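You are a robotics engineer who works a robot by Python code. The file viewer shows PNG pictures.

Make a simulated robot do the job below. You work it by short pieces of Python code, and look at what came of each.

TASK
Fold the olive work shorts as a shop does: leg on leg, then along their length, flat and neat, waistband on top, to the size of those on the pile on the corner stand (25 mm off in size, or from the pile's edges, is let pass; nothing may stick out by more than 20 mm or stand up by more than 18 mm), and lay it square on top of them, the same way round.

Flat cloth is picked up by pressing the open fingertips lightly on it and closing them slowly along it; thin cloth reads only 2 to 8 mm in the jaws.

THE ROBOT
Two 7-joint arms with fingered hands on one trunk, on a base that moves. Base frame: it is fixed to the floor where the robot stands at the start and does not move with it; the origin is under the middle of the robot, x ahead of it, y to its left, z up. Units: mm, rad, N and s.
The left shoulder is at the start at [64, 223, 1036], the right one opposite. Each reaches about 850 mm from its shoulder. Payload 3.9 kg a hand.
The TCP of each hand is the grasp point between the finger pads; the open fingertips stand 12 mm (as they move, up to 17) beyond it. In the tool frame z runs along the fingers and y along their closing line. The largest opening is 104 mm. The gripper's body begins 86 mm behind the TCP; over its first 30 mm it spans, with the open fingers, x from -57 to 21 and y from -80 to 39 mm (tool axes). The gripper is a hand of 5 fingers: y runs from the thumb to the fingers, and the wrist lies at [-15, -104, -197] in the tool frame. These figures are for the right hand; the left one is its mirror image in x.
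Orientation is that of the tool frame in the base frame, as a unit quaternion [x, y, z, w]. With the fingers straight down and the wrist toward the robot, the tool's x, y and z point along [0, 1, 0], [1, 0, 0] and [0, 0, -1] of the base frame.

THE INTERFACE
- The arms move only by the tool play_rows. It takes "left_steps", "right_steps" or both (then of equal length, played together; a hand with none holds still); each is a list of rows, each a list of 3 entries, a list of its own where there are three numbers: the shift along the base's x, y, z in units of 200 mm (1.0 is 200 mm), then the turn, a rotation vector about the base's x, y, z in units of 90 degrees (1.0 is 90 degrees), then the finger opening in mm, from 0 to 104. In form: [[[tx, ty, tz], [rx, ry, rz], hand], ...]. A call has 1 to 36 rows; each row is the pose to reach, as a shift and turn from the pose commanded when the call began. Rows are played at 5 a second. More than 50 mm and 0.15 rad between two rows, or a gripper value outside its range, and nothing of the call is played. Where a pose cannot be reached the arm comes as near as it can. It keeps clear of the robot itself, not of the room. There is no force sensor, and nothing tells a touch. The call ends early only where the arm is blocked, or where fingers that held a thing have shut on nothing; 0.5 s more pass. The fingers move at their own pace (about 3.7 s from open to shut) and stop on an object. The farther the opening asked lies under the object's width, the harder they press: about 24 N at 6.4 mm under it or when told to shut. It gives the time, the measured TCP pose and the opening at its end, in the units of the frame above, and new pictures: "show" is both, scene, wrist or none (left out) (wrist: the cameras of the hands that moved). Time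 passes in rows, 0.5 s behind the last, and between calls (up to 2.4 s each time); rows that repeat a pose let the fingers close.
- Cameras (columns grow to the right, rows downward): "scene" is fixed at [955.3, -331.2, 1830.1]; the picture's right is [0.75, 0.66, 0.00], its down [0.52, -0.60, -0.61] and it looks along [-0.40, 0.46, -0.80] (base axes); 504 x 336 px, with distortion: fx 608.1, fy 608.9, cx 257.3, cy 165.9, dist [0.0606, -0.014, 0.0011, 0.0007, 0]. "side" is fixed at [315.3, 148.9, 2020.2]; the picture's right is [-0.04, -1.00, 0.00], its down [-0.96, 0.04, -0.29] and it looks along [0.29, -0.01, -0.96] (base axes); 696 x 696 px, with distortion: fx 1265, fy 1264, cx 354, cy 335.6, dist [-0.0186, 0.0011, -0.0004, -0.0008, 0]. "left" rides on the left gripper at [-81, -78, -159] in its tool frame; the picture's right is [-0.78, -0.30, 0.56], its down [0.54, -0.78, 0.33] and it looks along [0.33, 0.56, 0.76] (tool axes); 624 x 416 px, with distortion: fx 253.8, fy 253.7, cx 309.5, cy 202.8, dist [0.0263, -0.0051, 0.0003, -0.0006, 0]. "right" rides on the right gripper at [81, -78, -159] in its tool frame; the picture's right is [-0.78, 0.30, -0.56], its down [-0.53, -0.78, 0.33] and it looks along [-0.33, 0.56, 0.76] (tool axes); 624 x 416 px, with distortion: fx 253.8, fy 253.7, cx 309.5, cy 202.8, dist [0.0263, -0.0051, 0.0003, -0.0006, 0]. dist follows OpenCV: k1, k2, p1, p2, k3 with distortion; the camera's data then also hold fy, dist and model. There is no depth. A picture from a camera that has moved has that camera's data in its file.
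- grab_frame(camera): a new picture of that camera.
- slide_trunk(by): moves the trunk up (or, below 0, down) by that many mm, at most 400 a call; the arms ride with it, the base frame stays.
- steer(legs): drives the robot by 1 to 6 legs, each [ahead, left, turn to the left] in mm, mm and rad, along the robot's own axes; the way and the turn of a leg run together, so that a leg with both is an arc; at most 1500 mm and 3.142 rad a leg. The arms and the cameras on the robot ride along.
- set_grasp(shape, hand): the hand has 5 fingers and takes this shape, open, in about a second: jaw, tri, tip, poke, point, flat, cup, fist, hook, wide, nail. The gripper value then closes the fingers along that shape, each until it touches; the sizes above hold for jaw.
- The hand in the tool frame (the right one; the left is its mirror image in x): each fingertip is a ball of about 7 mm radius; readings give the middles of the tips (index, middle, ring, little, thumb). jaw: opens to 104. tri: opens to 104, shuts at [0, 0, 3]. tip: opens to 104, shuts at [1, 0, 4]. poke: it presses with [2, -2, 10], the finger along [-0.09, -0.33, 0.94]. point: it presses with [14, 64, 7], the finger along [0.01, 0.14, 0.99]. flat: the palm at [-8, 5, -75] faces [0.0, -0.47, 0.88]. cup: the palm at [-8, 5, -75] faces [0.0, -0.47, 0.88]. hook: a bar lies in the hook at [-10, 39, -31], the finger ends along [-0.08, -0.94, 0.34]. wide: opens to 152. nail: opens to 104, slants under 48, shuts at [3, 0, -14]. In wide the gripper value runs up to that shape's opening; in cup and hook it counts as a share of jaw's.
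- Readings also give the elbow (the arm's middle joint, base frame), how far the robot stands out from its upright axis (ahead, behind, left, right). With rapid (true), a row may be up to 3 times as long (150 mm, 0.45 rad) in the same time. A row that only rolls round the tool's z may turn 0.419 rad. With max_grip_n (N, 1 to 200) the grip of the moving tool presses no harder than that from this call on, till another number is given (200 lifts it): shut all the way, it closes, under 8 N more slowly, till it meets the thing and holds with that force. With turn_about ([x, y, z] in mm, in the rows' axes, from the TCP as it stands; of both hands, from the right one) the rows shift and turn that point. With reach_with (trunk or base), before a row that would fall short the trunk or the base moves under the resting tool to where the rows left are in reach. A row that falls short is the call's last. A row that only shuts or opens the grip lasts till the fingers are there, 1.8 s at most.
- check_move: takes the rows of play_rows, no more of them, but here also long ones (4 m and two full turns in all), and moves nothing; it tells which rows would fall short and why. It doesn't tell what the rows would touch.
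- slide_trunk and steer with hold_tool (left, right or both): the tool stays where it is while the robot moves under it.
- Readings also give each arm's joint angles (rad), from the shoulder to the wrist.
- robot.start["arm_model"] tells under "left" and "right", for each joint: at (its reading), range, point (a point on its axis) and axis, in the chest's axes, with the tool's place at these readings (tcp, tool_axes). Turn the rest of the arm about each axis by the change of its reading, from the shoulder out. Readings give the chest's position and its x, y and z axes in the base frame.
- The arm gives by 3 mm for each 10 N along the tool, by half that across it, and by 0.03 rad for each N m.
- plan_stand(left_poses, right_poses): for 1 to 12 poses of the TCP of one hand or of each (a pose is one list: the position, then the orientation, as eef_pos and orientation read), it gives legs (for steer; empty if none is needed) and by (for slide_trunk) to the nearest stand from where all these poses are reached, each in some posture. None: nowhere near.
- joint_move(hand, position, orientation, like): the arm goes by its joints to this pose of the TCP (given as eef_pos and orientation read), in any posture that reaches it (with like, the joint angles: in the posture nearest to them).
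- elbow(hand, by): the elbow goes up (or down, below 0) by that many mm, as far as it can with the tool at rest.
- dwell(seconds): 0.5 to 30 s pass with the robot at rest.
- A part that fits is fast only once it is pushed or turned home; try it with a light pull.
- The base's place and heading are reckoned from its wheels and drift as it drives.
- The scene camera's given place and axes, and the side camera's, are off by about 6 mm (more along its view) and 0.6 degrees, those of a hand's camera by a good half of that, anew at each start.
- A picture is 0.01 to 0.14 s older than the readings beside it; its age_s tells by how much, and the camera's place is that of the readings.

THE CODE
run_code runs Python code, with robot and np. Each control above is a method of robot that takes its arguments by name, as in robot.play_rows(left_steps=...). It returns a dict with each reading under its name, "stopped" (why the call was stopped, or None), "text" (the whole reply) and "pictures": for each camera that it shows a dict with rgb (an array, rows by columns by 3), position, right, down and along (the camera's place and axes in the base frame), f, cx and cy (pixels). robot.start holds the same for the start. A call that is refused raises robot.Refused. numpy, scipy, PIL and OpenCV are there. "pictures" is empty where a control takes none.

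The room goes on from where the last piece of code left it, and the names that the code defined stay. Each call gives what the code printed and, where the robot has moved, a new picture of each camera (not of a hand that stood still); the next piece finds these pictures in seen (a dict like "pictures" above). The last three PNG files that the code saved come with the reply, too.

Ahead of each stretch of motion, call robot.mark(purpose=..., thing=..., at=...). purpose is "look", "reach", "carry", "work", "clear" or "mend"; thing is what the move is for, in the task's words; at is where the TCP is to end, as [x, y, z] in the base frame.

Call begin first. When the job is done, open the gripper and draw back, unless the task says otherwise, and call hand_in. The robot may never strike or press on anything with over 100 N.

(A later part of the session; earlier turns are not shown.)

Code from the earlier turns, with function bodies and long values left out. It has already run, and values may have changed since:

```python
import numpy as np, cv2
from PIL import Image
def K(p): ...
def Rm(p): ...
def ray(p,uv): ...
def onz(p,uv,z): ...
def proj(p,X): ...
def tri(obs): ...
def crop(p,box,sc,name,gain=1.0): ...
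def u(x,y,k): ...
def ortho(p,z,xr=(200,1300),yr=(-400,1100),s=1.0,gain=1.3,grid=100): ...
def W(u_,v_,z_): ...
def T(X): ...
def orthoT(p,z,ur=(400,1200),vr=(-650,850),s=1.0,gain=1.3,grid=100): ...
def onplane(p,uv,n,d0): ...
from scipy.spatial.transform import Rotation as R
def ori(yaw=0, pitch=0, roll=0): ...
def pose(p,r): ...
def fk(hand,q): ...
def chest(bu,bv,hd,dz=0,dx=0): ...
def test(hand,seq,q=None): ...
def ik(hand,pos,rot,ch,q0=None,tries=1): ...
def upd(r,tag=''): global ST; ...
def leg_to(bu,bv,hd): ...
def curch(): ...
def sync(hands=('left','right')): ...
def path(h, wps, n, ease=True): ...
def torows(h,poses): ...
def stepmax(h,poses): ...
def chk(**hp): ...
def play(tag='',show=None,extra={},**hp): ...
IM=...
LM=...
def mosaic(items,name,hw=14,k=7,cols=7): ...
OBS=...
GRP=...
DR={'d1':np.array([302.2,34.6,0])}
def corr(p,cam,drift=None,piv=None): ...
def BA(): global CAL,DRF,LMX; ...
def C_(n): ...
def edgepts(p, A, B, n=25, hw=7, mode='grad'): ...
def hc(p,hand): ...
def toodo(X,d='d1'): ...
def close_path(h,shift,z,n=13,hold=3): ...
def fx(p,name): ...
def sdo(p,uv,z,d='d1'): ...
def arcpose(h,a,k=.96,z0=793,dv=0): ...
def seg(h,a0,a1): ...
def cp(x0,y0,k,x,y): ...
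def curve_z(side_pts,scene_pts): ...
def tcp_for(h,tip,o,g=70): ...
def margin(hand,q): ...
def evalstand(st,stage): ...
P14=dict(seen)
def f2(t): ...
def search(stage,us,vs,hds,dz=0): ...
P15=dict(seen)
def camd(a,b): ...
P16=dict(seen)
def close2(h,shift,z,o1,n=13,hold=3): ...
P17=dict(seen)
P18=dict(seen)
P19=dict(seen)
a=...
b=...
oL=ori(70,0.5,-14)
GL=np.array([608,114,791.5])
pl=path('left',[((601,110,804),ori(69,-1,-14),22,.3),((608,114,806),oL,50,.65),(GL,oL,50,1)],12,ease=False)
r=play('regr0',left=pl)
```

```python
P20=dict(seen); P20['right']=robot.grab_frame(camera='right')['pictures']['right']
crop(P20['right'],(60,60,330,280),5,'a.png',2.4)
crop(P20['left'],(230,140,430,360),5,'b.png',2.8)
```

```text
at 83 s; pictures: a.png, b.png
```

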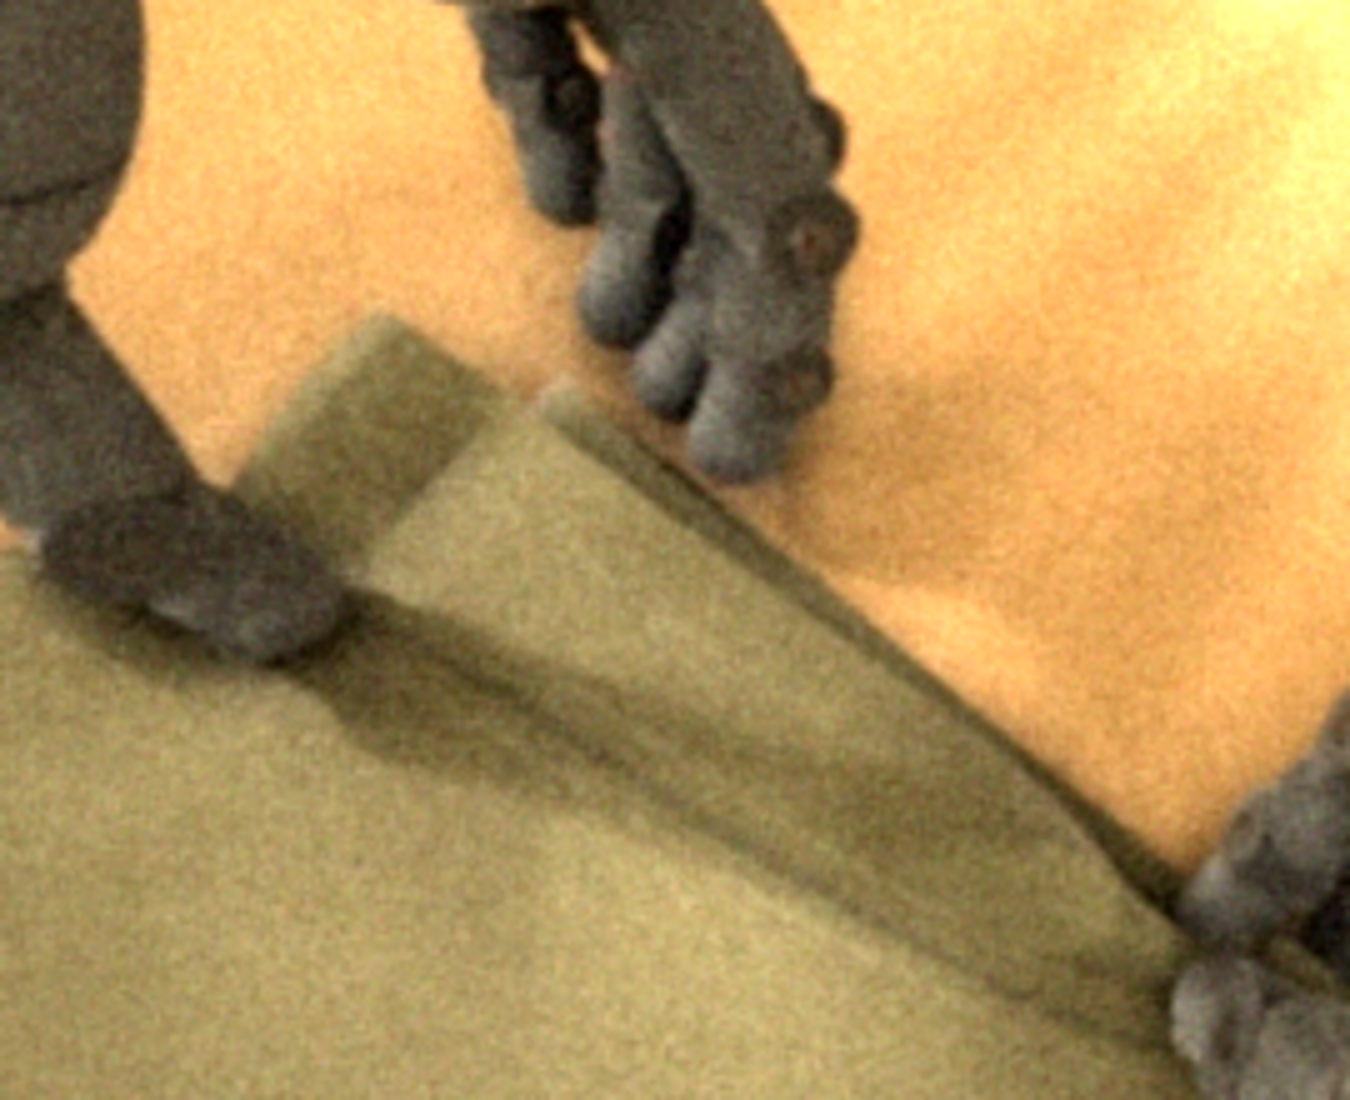

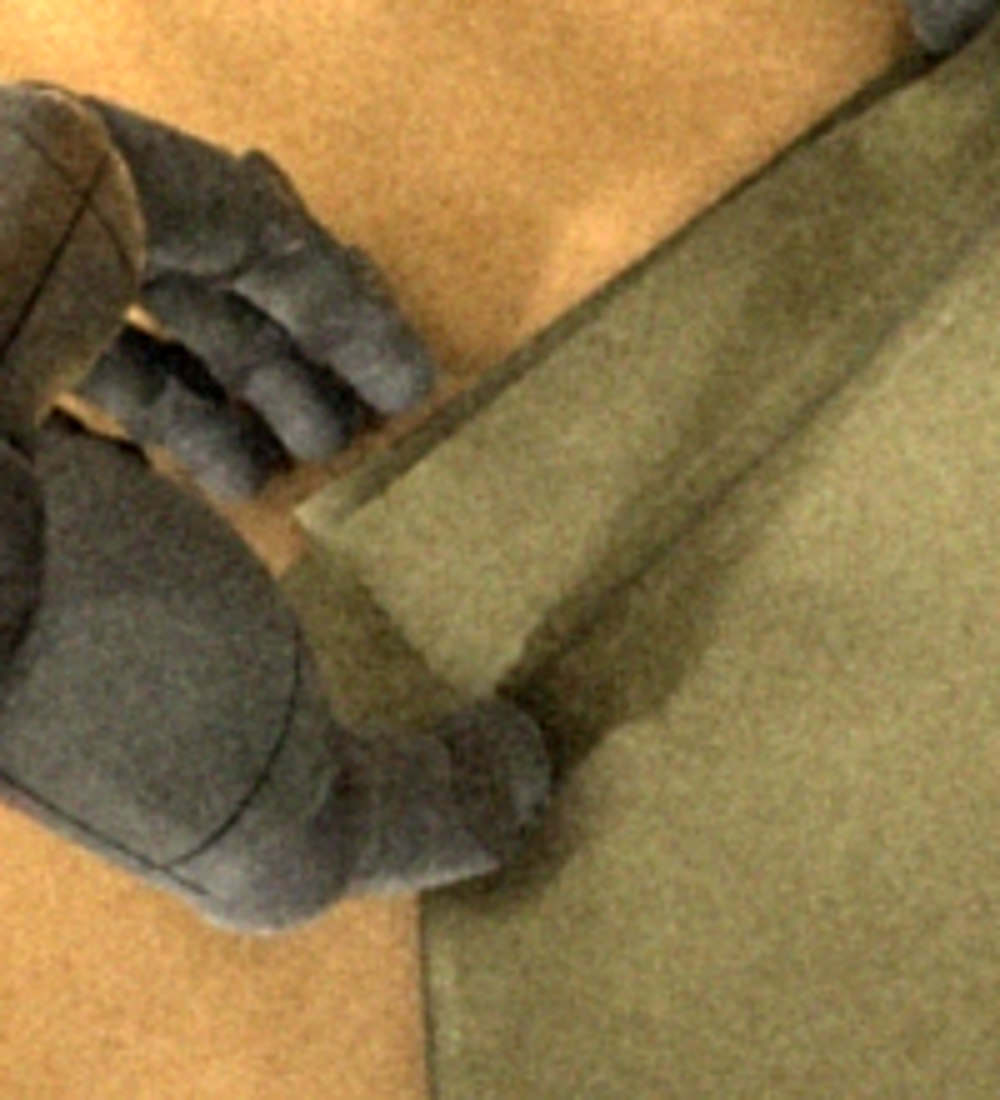

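```python
rc=hc(P20['right'],'right');lc=hc(P20['left'],'left')
print(T(tri([(rc,cp(60,60,5,562,378)),(lc,cp(230,140,5,296,515))])[0]),T(onz(rc,cp(60,60,5,380,315),800)))
robot.mark(purpose='work',thing='pinch both waistband corners of the olive work shorts',at=W(603,100,794).round().tolist())
r=play('close2b',left=close2('left',-15,791.5,oL,n=14))
P21=dict(r['pictures'])
```

```text
[594.06 137.03 783.5 ] [580.19 119.52 800.  ]
close2b stopped: None t 88.4 base [ 222.61 -321.73] hd 43.5
   left [603.03 101.14 794.5 ] open 4.5 q [1.662, 0.449, -1.623, 1.829, 0.756, -1.501, 1.986] elbow [ 249.  181. 1005.]
   right [738.63 106.28 799.4 ] open 2.0 q [1.525, 0.22, -1.103, 0.768, 1.581, -1.225, -0.463] elbow [ 689. -263.  969.]
    left meas-cmd [0.16 1.23 3.  ] rot 0.011 tips [[-9.4, 9.9, 3.7], [12.3, 7.1, 1.9], [26.8, 3.1, -0.1], [43.9, 6.3, -12.1], [-1.7, 1.4, -1.9]]
at 89 s; pictures: scene, left, side
```

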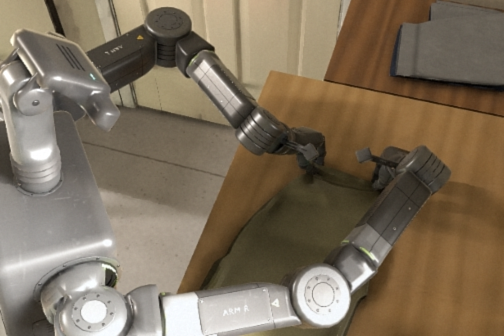

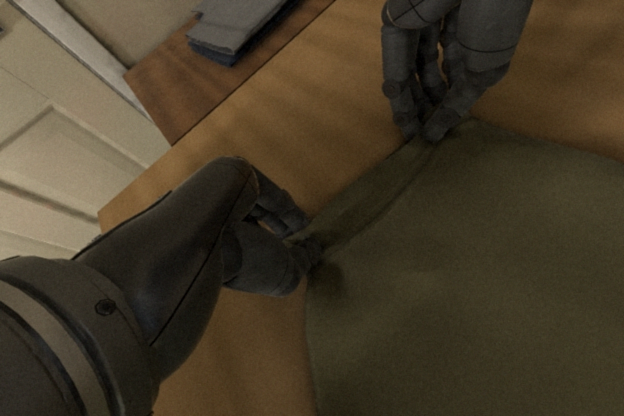

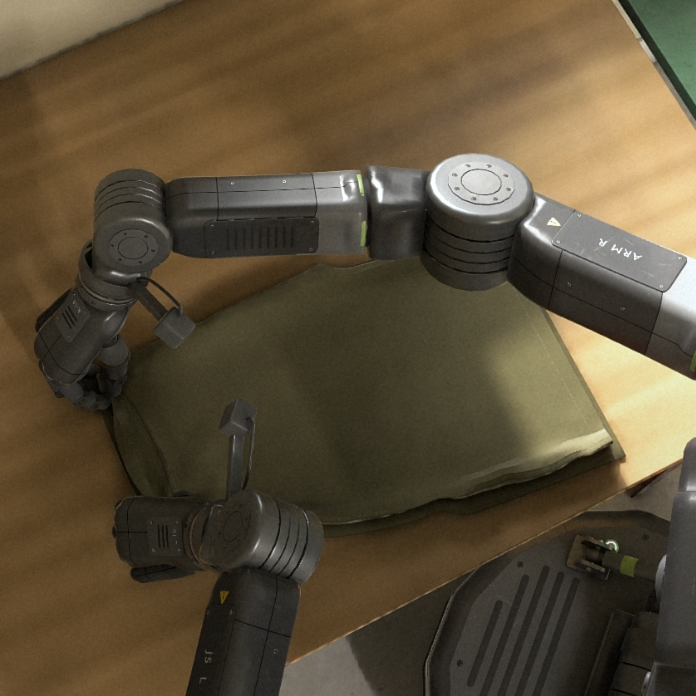

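```python
P21=dict(seen); P21['right']=robot.grab_frame(camera='right')['pictures']['right']
crop(P21['right'],(60,60,330,280),5,'a.png',2.4)
crop(P21['left'],(230,140,430,360),5,'b.png',2.8)
crop(P21['side'],(60,330,260,580),4,'c.png',2.4)
```

```text
at 89 s; pictures: a.png, b.png, c.png
```

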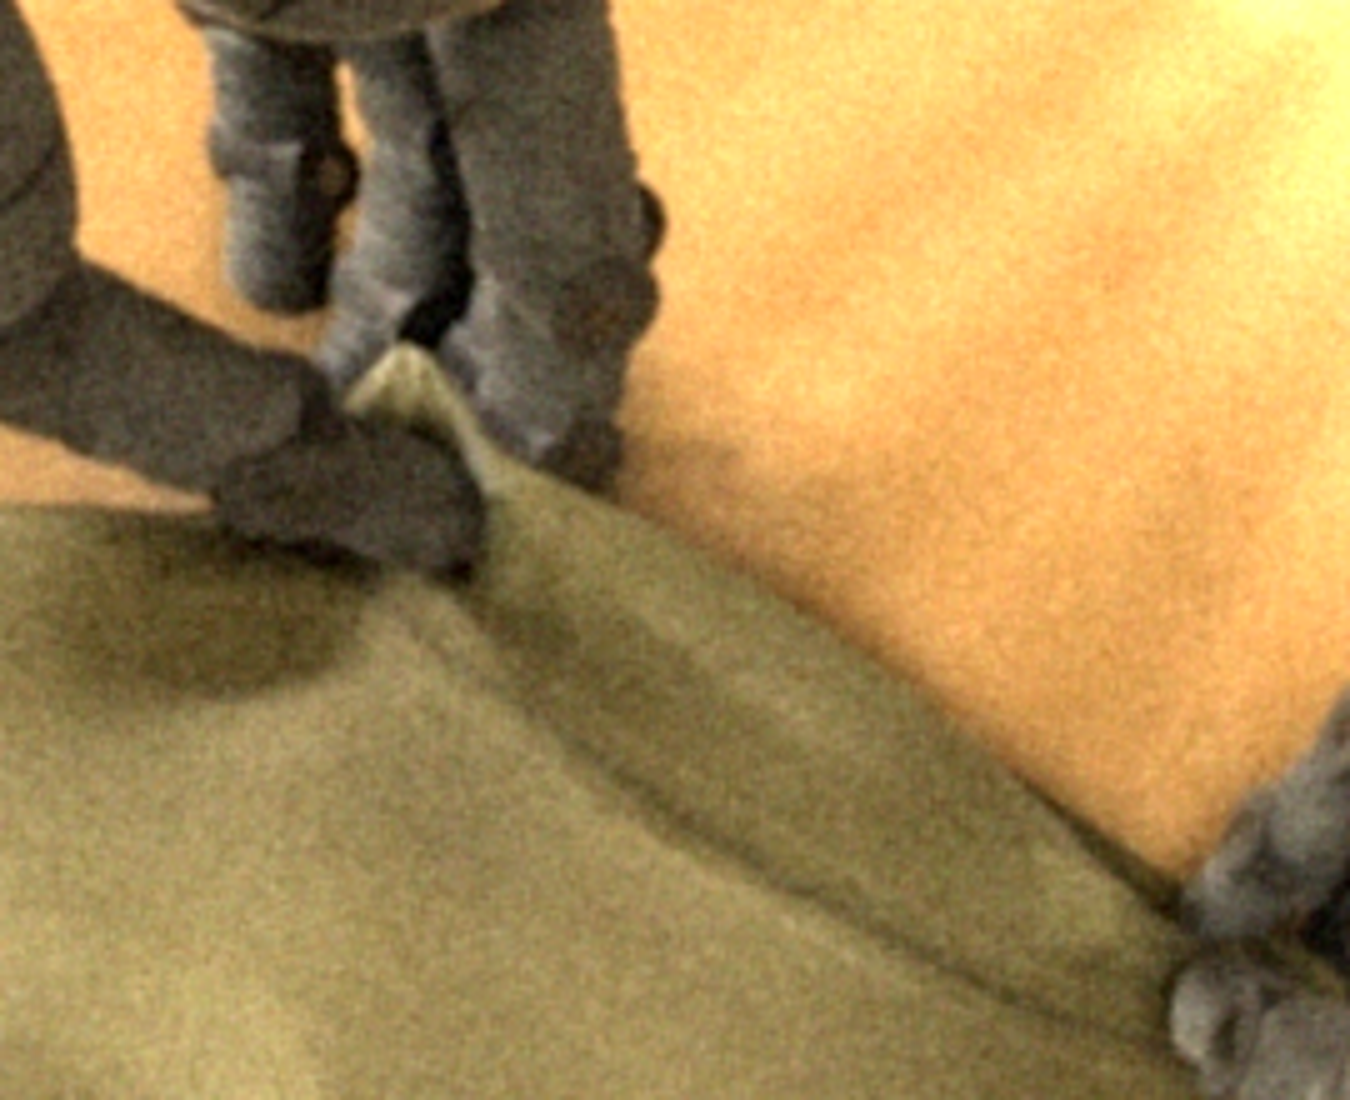

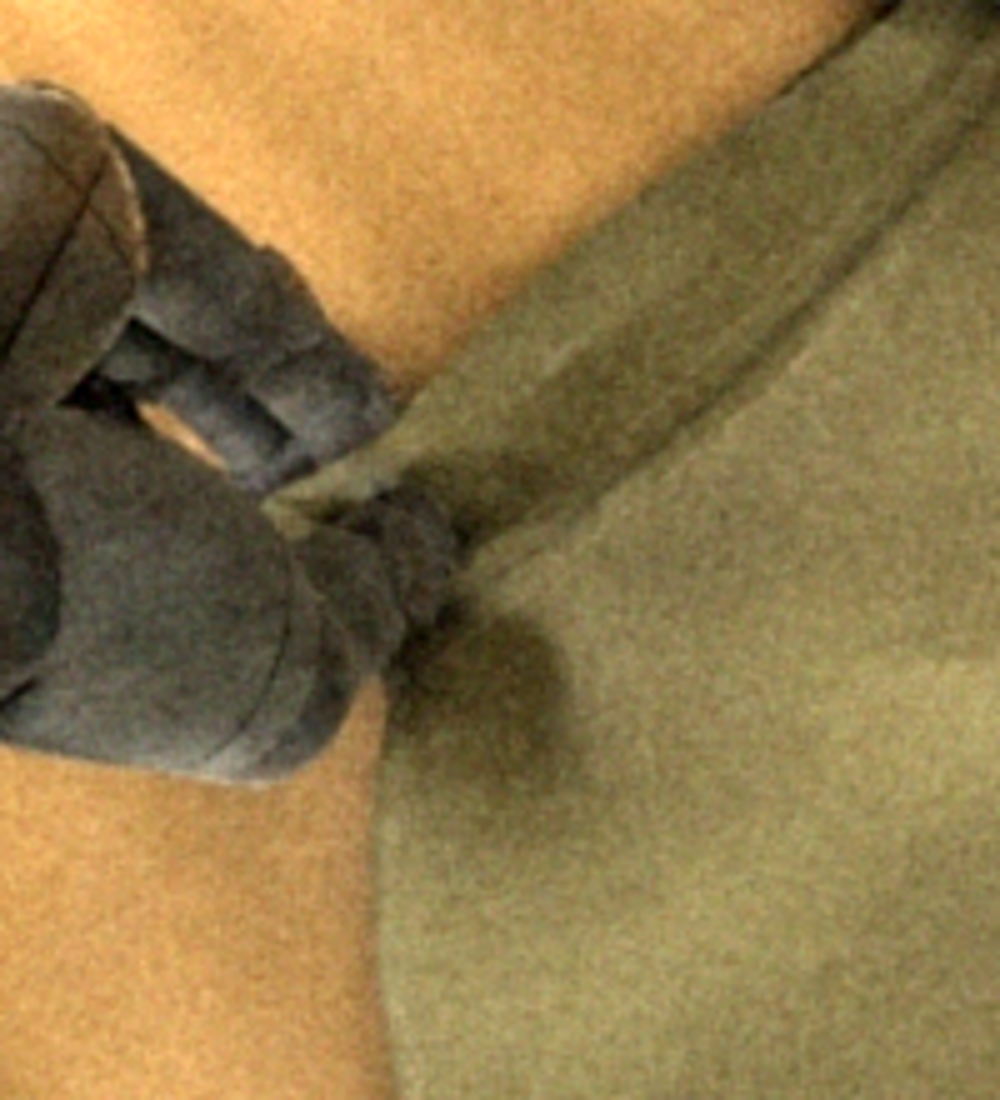

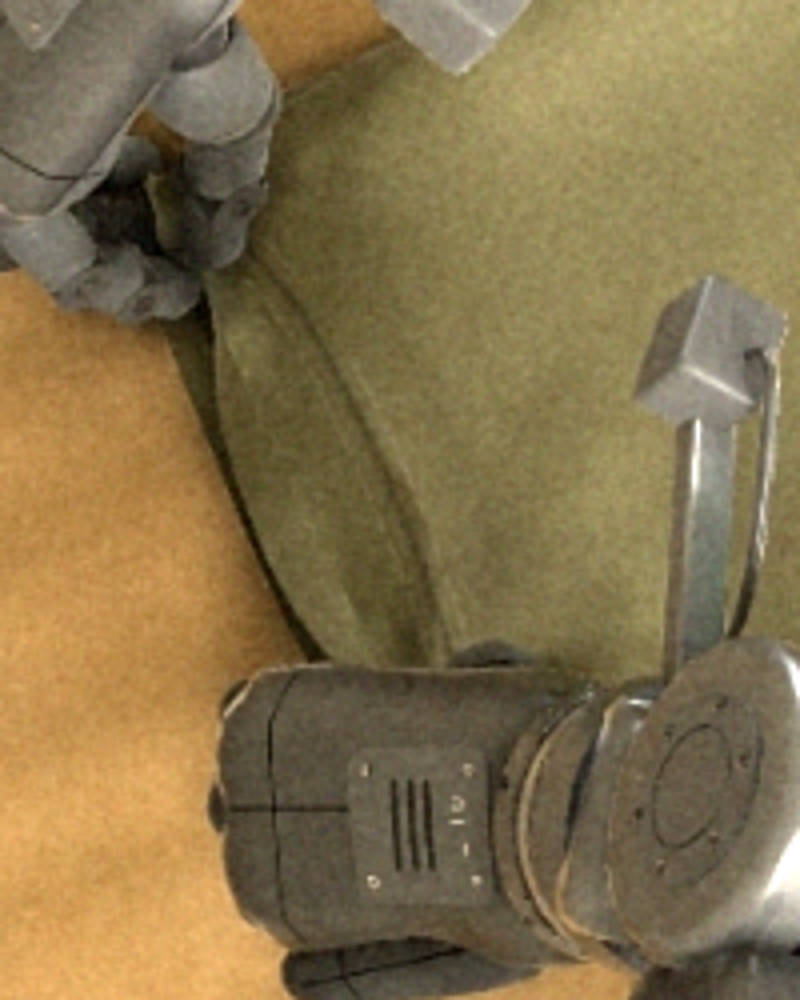

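```python
robot.mark(purpose='work',thing='fold the olive work shorts along their length, waistband on top',at=W(740,-385,820).round().tolist())
pl=path('left',[((603,92,830),ori(69,2,-14),0)],5)
pr=path('right',[((740,95,830),ori(98,2,13),0)],5)
r=play('lift2b',left=pl,right=pr)
```

```text
lift2b stopped: None t 90.4 base [ 222.61 -321.73] hd 43.5
   left [603.13  92.14 830.1 ] open 4.4 q [1.712, 0.442, -1.58, 1.869, 0.798, -1.562, 1.963] elbow [ 253.  181. 1021.]
   right [740.06  95.07 830.  ] open 2.0 q [1.531, 0.316, -1.1, 0.92, 1.63, -1.208, -0.412] elbow [ 706. -290.  973.]
    left meas-cmd [0.13 0.14 0.1 ] rot 0.004 tips [[-7.7, 10.8, 4.6], [11.0, 7.5, 2.5], [27.1, 2.2, 0.7], [43.9, 6.3, -12.1], [-1.8, -0.2, -1.2]]
    right meas-cmd [0.06 0.07 0.  ] rot 0.003 tips [[6.8, 10.8, 5.2], [-11.3, 7.2, 3.4], [-27.5, 3.8, -0.3], [-42.9, 6.4, -12.2], [2.2, -3.0, 1.2]]
at 90 s; pictures: scene, right, left, side
```

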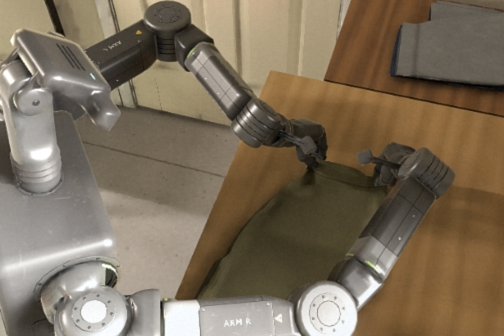

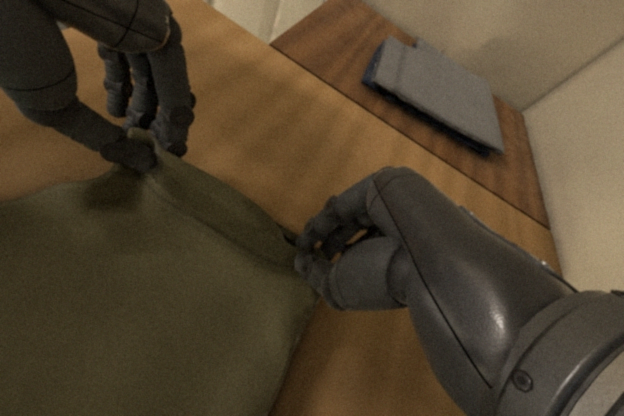

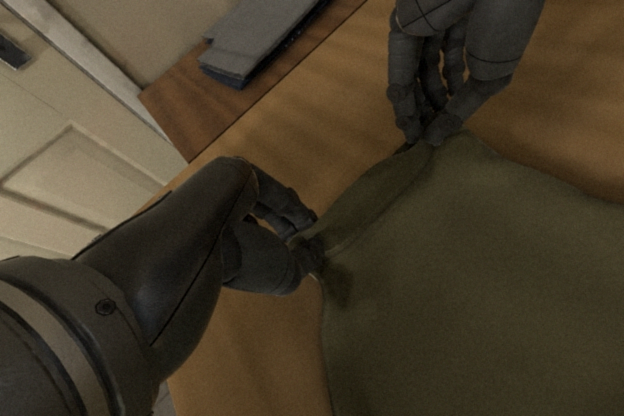

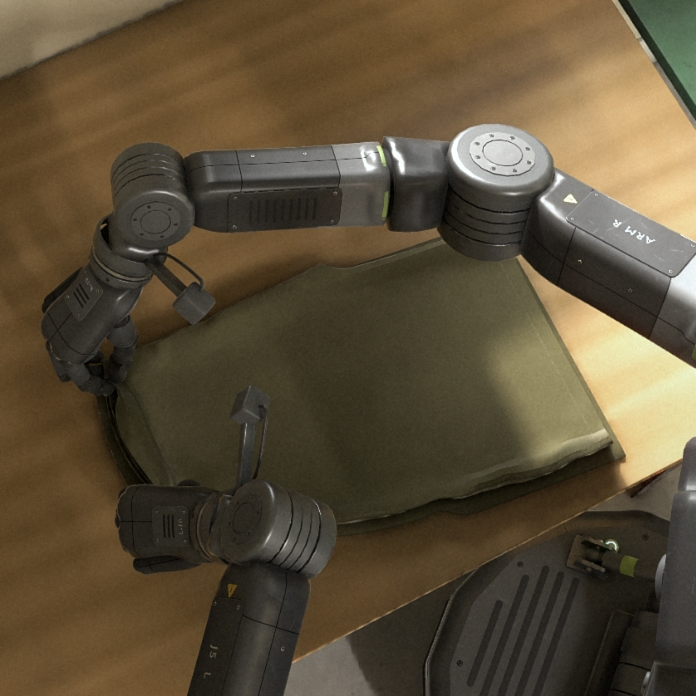

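```python
P22=dict(seen)
crop(P22['right'],(40,60,340,320),4,'a.png',2.4)
crop(P22['scene'],(250,110,410,240),7,'b.png',2.0)
crop(P22['side'],(60,330,260,580),4,'c.png',2.4)
```

```text
at 90 s; pictures: a.png, b.png, c.png
```

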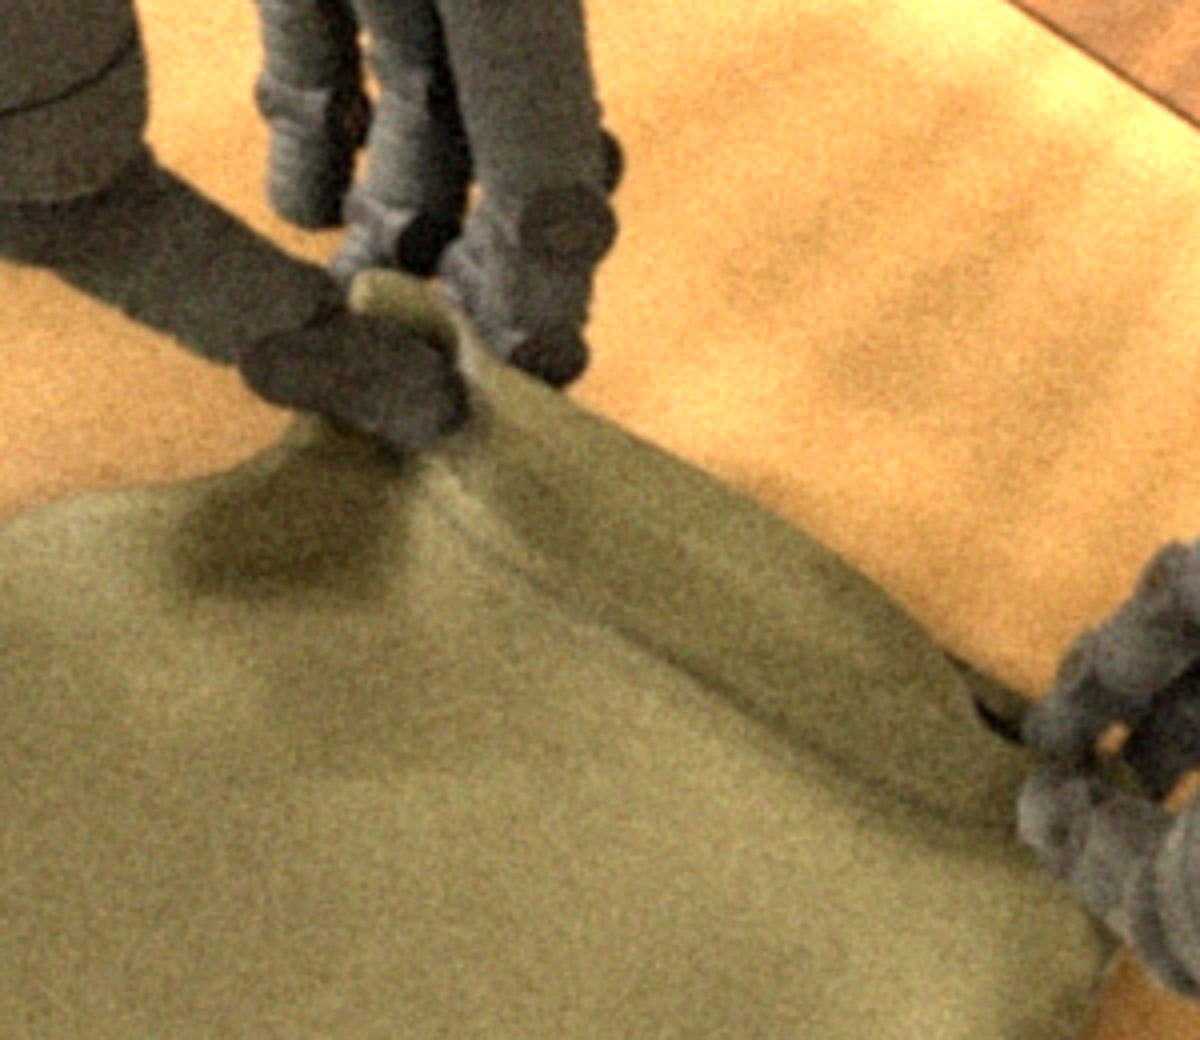

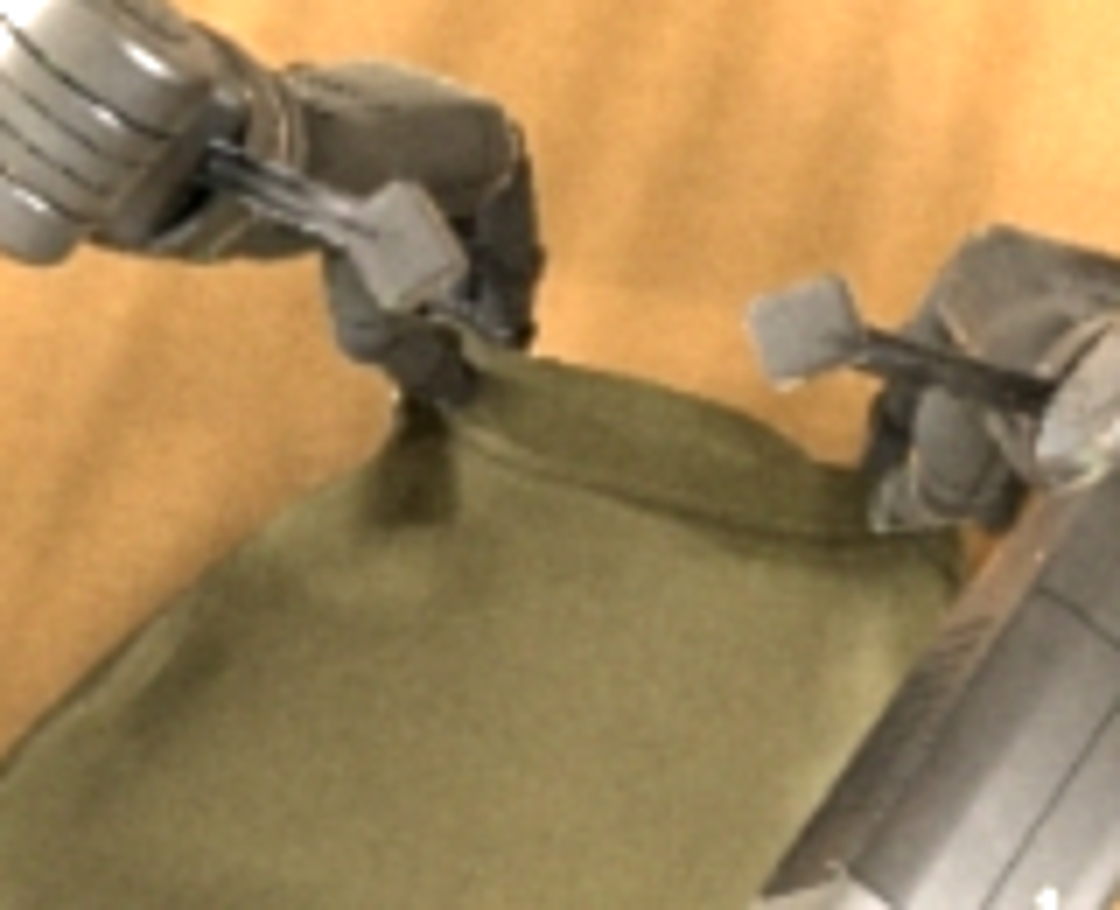

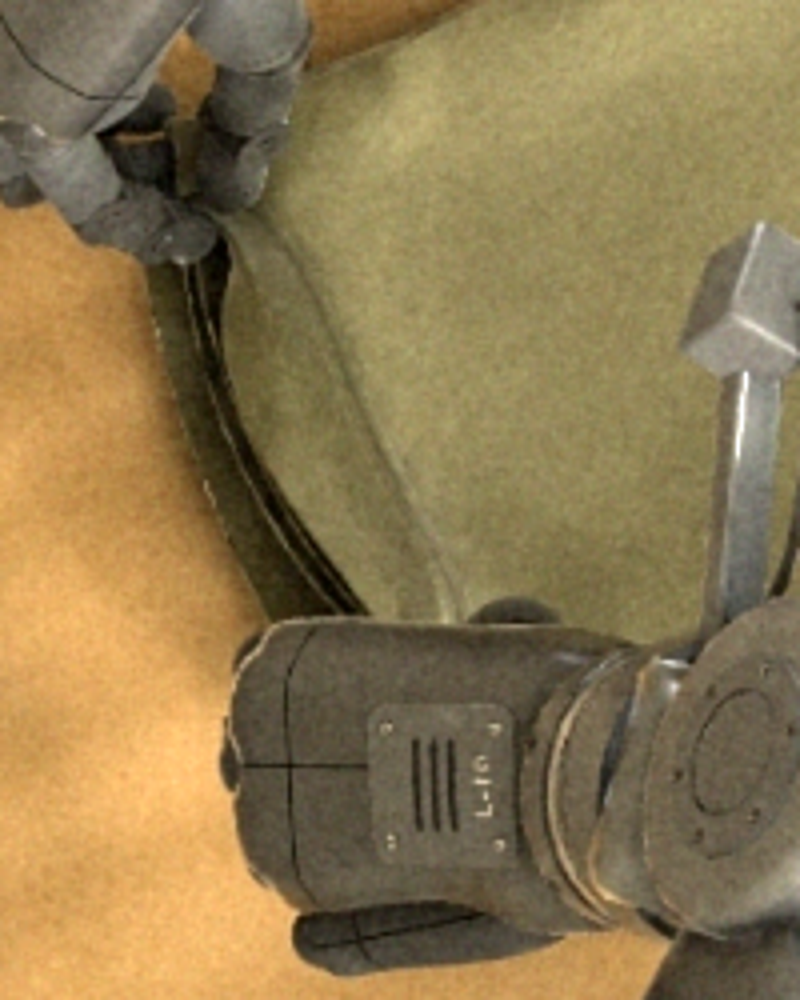

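```python
pl=path('left',[((603,38,888),ori(66,9,-13),0)],6)
pr=path('right',[((742,37,888),ori(96,9,9),0)],6)
r=play('lift2c',left=pl,right=pr)
```

```text
lift2c stopped: None t 92.8 base [ 222.61 -321.73] hd 43.5
   left [603.18  37.56 888.2 ] open 4.3 q [1.822, 0.319, -1.557, 1.969, 0.82, -1.747, 2.025] elbow [ 288.  161. 1056.]
   right [741.78  37.57 888.3 ] open 2.0 q [1.508, 0.593, -1.051, 1.361, 1.613, -1.14, -0.23] elbow [ 738. -375.  976.]
    left meas-cmd [ 0.18 -0.44  0.2 ] rot 0.005 tips [[-7.7, 10.8, 4.6], [11.0, 7.5, 2.5], [27.1, 2.2, 0.7], [43.9, 6.3, -12.1], [-1.8, -0.2, -1.2]]
    right meas-cmd [-0.22  0.57  0.3 ] rot 0.002 tips [[6.8, 10.8, 5.2], [-11.3, 7.2, 3.4], [-27.5, 3.8, -0.3], [-42.9, 6.4, -12.2], [2.2, -3.0, 1.2]]
at 93 s; pictures: scene, right, left, side
```

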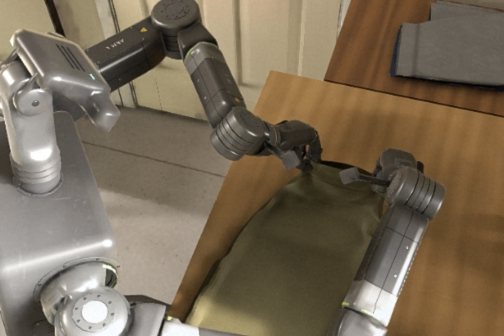

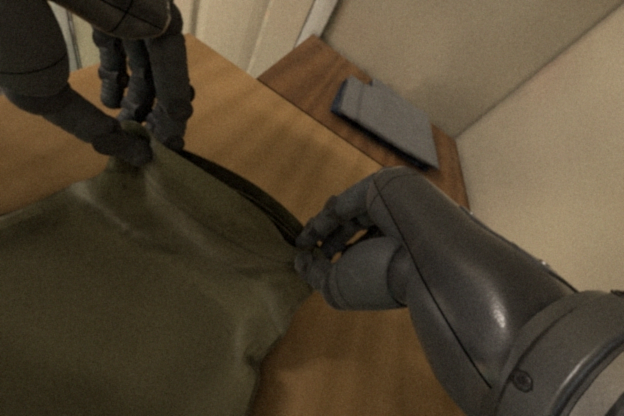

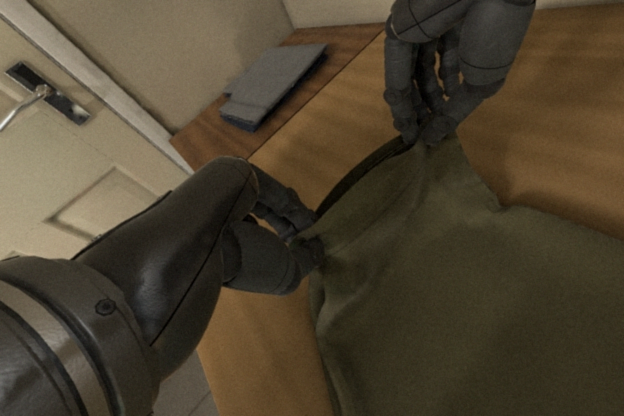

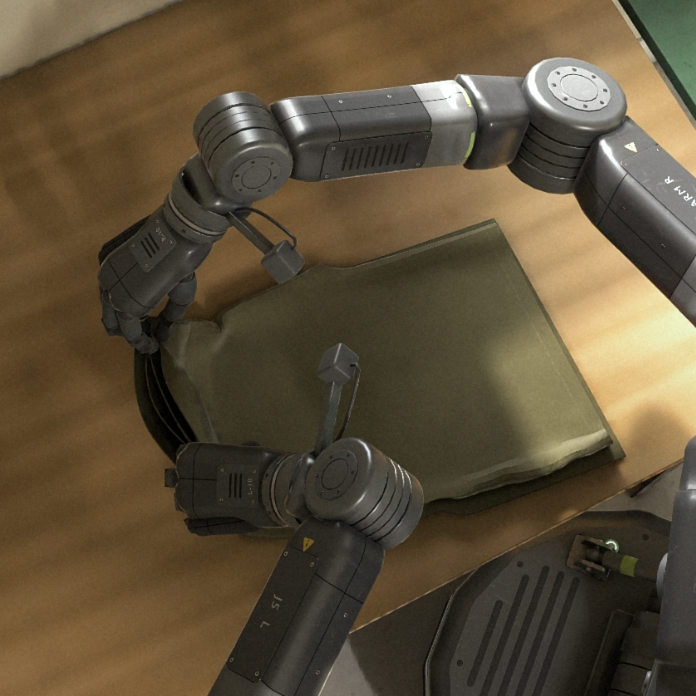

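```python
P23=dict(seen)
IM.update(l15=P15['left'],r16=P16['right'],l16=P16['left'],r18=P18['right'],l18=P18['left'],r22=P22['right'],l14=P14['left'])
GRP.update(l15=('left','d2'),r16=('right','d2'),l16=('left','d2'),r18=('right','d2'),l18=('left','d2'),r22=('right','d2'),l14=('left','d1b'))
DR['d2']=W(222.6,-321.7,0); DR['d1b']=W(15.9,-99.6,0)
def big(p,box,k,g): 
    x0,y0,x1,y1=box
    return np.array(Image.fromarray(np.clip(p['rgb'][y0:y1,x0:x1]*g,0,255).astype(np.uint8)).resize(((x1-x0)*k,(y1-y0)*k),Image.BICUBIC))
Image.fromarray(big(P22['right'],(260,0,570,240),5,1.8)).save('a.png')
Image.fromarray(big(P18['left'],(155,15,395,185),6,2.0)).save('b.png')
Image.fromarray(big(P14['left'],(0,80,150,280),6,2.0)).save('c.png')
```

```text
at 93 s; pictures: a.png, b.png, c.png
```

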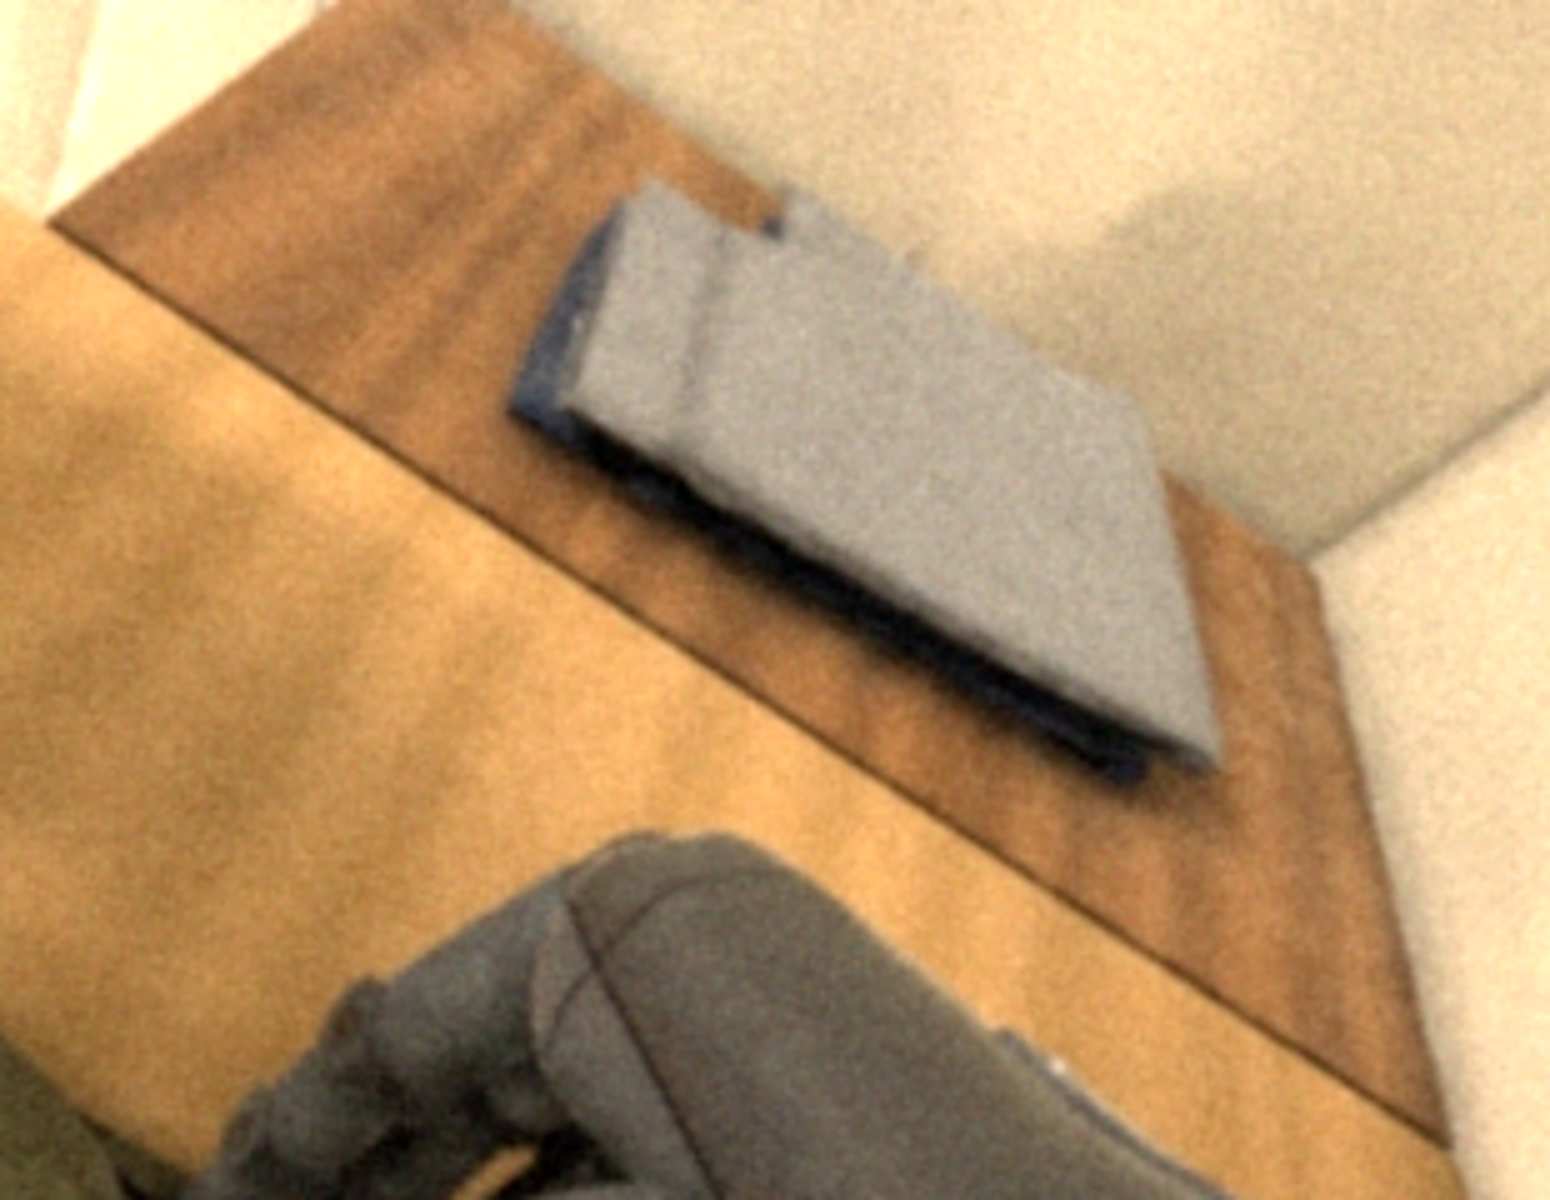

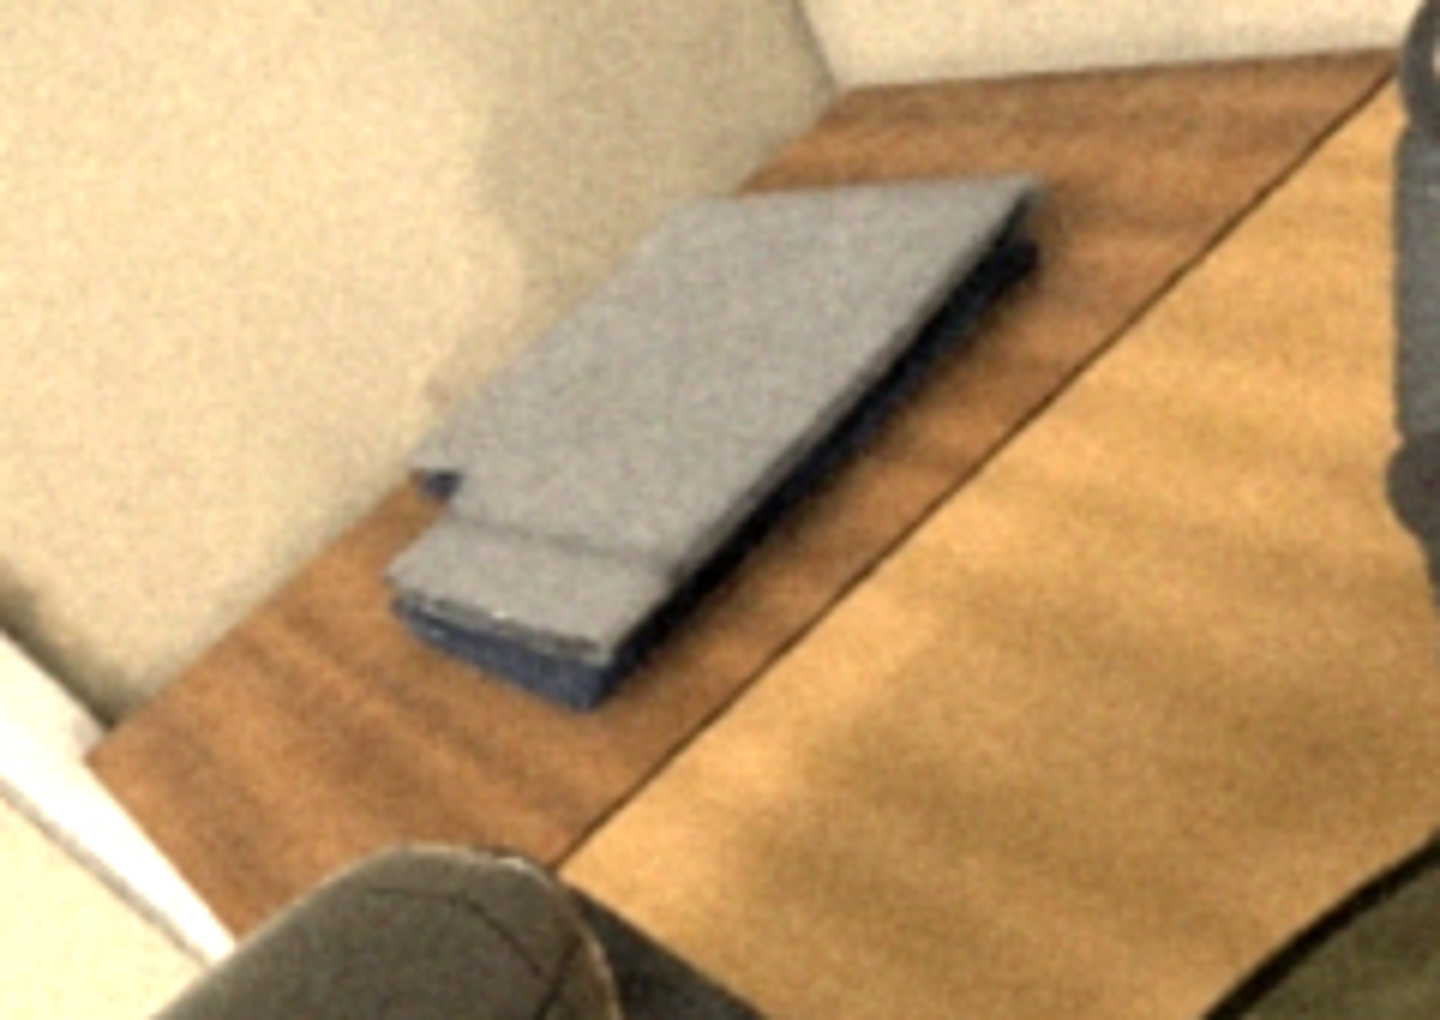

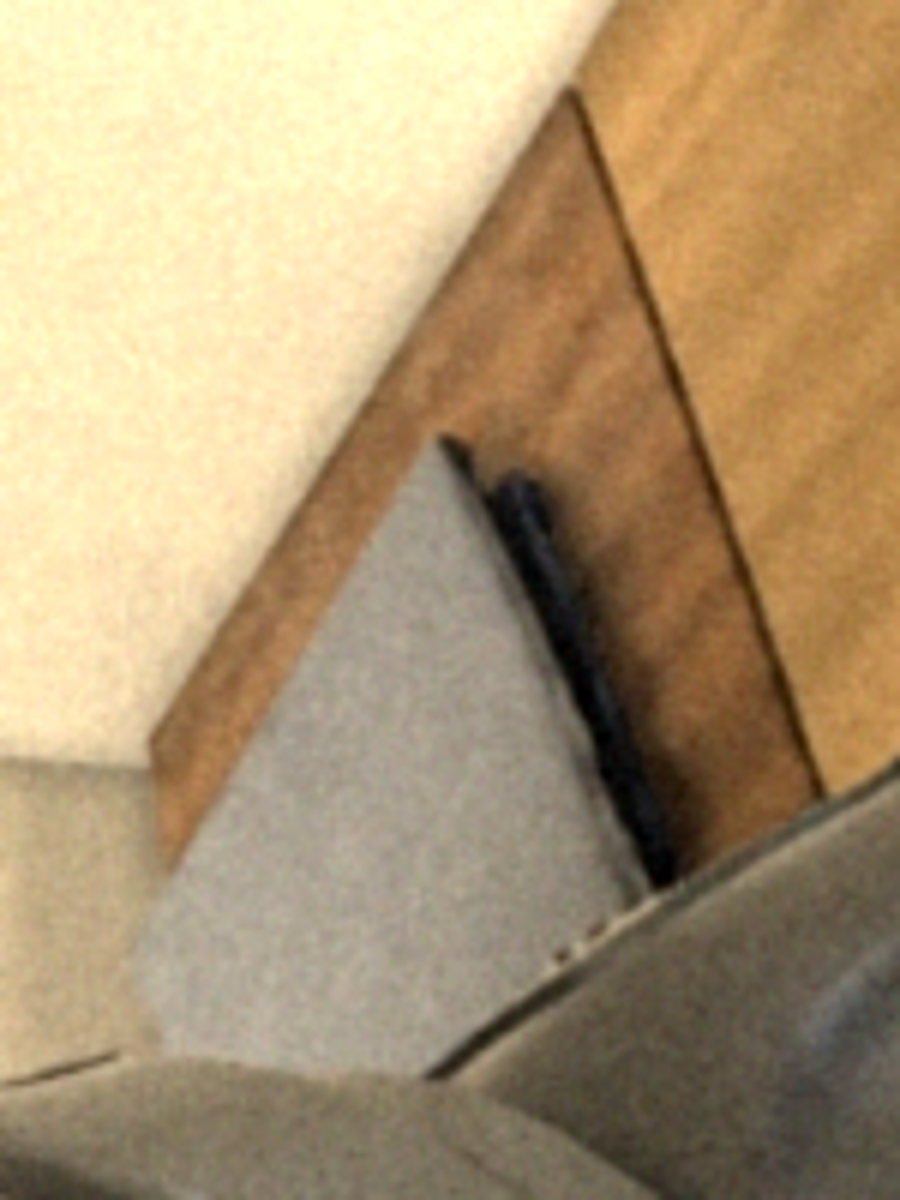

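```python
def add(n,x0,y0,k,d):
    for l,(x,y) in d.items(): OBS.append((n,l,np.array(cp(x0,y0,k,x,y))))
add('r22',260,0,5,dict(p1=(565,402),p2=(650,180),p4=(507,410),p6=(1220,758),p7=(1135,405),p8=(1140,775),s1=(45,222),s3=(1450,1148),s4=(1315,572),p9=(785,187)))
add('l18',155,15,6,dict(p1=(608,655),p2=(380,575),p4=(595,708),p6=(1038,177),p7=(690,203),p8=(1040,255),s2=(85,760),s4=(845,90),p9=(410,468)))
add('l14',0,80,6,dict(p6=(436,433),p7=(132,965),p8=(520,472),s3=(572,90),s4=(150,740)))
add('r16',370,0,7,dict(p1=(186,328),p4=(92,340),p6=(1265,945),p7=(1140,322),p8=(1112,975)))
add('l15',60,0,6,dict(p1=(778,305),p2=(349,482),p4=(801,402),s1=(888,952),s2=(143,992),p9=(218,367)))
add('l1',190,150,5,dict(p6=(547,318),s3=(645,57),p9=(152,1003)))
OBS.append(('sc','s1',np.array(u(972,240,3))))
OBS.append(('sc','p9',np.array(cp(360,0,9,692,6))))
LM.update(p6=(985,465,803),p7=(960,740,803),p8=(960,470,790),p9=(768,737,800),s1=(555,383,780),s2=(550,775,780),s3=(1115,390,780),s4=(1110,780,780))
# tie the second stand to the overhead view with the lower waistband corner
IM['sd15']=P15['side'];GRP['sd15']=('side',None)
OBS.append(('sd15','w1',proj(fx(P15['side'],'side'),W(578,131,790))));OBS.append(('l15','w1',proj(hc(P15['left'],'left'),W(573,140.3,790))));LM['w1']=(578,131,790)
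BA()
```

```text
rms 0.5472515660891026
scene [-1.45  1.25 -8.45] [ 0.25 -0.52 -0.06]
side [-0.83 -1.04  3.89] [ 0.23 -0.13 -0.13]
left [ 0.67  0.02 -3.31] [ 0.15 -0.1   0.16]
right [-0.99 -4.22  5.02] [ 0.22 -0.27  0.15]
d1 [-0.8   0.26] -0.5835266961754852
d2 [ 0.67 -2.12] -1.1312691902522392
d1b [1.95 1.03] -0.722988654220455
A [961.29 139.15 790.38] sd [1.41 1.74 2.24]
B [960.65  99.   789.18] sd [1.42 1.62 2.24]
C [765.69  74.71 784.89] sd [1.36 1.46 2.27]
D [ 769.87 -153.66  782.9 ] sd [1.61 1.32 2.49]
E [570.45 131.55 792.34] sd [1.25 1.56 3.32]
F [564.9   91.32 800.76] sd [ 3.15  3.49 24.98]
G [ 806.28 -340.65  785.52] sd [2.52 1.55 3.31]
H [ 737.13 -341.79  786.84] sd [2.37 1.69 3.49]
I [1086.32 -337.07  789.9 ] sd [2.84 1.49 2.87]
J [ 456.61 -345.46  791.62] sd [2.65 2.67 7.44]
p1 [723.97 431.05 799.26] sd [1.45 2.18 2.26]
p2 [706.09 619.49 803.94] sd [2.04 3.03 2.56]
p3 [763.23 723.18 800.62] sd [ 5.59 15.19 13.16]
p4 [709.64 440.6  782.91] sd [1.48 1.98 2.26]
p5 [744.84 631.69 800.13] sd [3.78 9.29 9.37]
p6 [981.98 457.6  812.45] sd [1.75 3.02 2.4 ]
p7 [959.74 730.13 807.72] sd [ 2.3  10.29  3.54]
p8 [967.04 452.6  794.07] sd [1.93 5.89 3.15]
p9 [773.71 748.71 794.1 ] sd [2.27 3.82 2.86]
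s1 [557.99 384.84 776.37] sd [2.24 2.21 2.55]
s2 [551.75 776.66 775.38] sd [ 6.03 12.83  5.87]
s3 [1113.    388.97  779.2 ] sd [2.56 3.28 2.86]
s4 [1100.25  764.76  783.52] sd [ 3.25 13.22  4.35]
w1 [580.04 130.05 801.37] sd [1.44 1.72 6.5 ]
[('r0', 'H', [-0.0, -2.2]), ('r1', 'B', [2.2, -0.4]), ('r22', 'p9', [6.2, 1.9]), ('l18', 'p7', [-4.1, 0.6]), ('l18', 's4', [2.4, -0.2]), ('l18', 'p9', [-0.5, -3.1])]
at 93 s; pictures: none, as the robot has not moved
```

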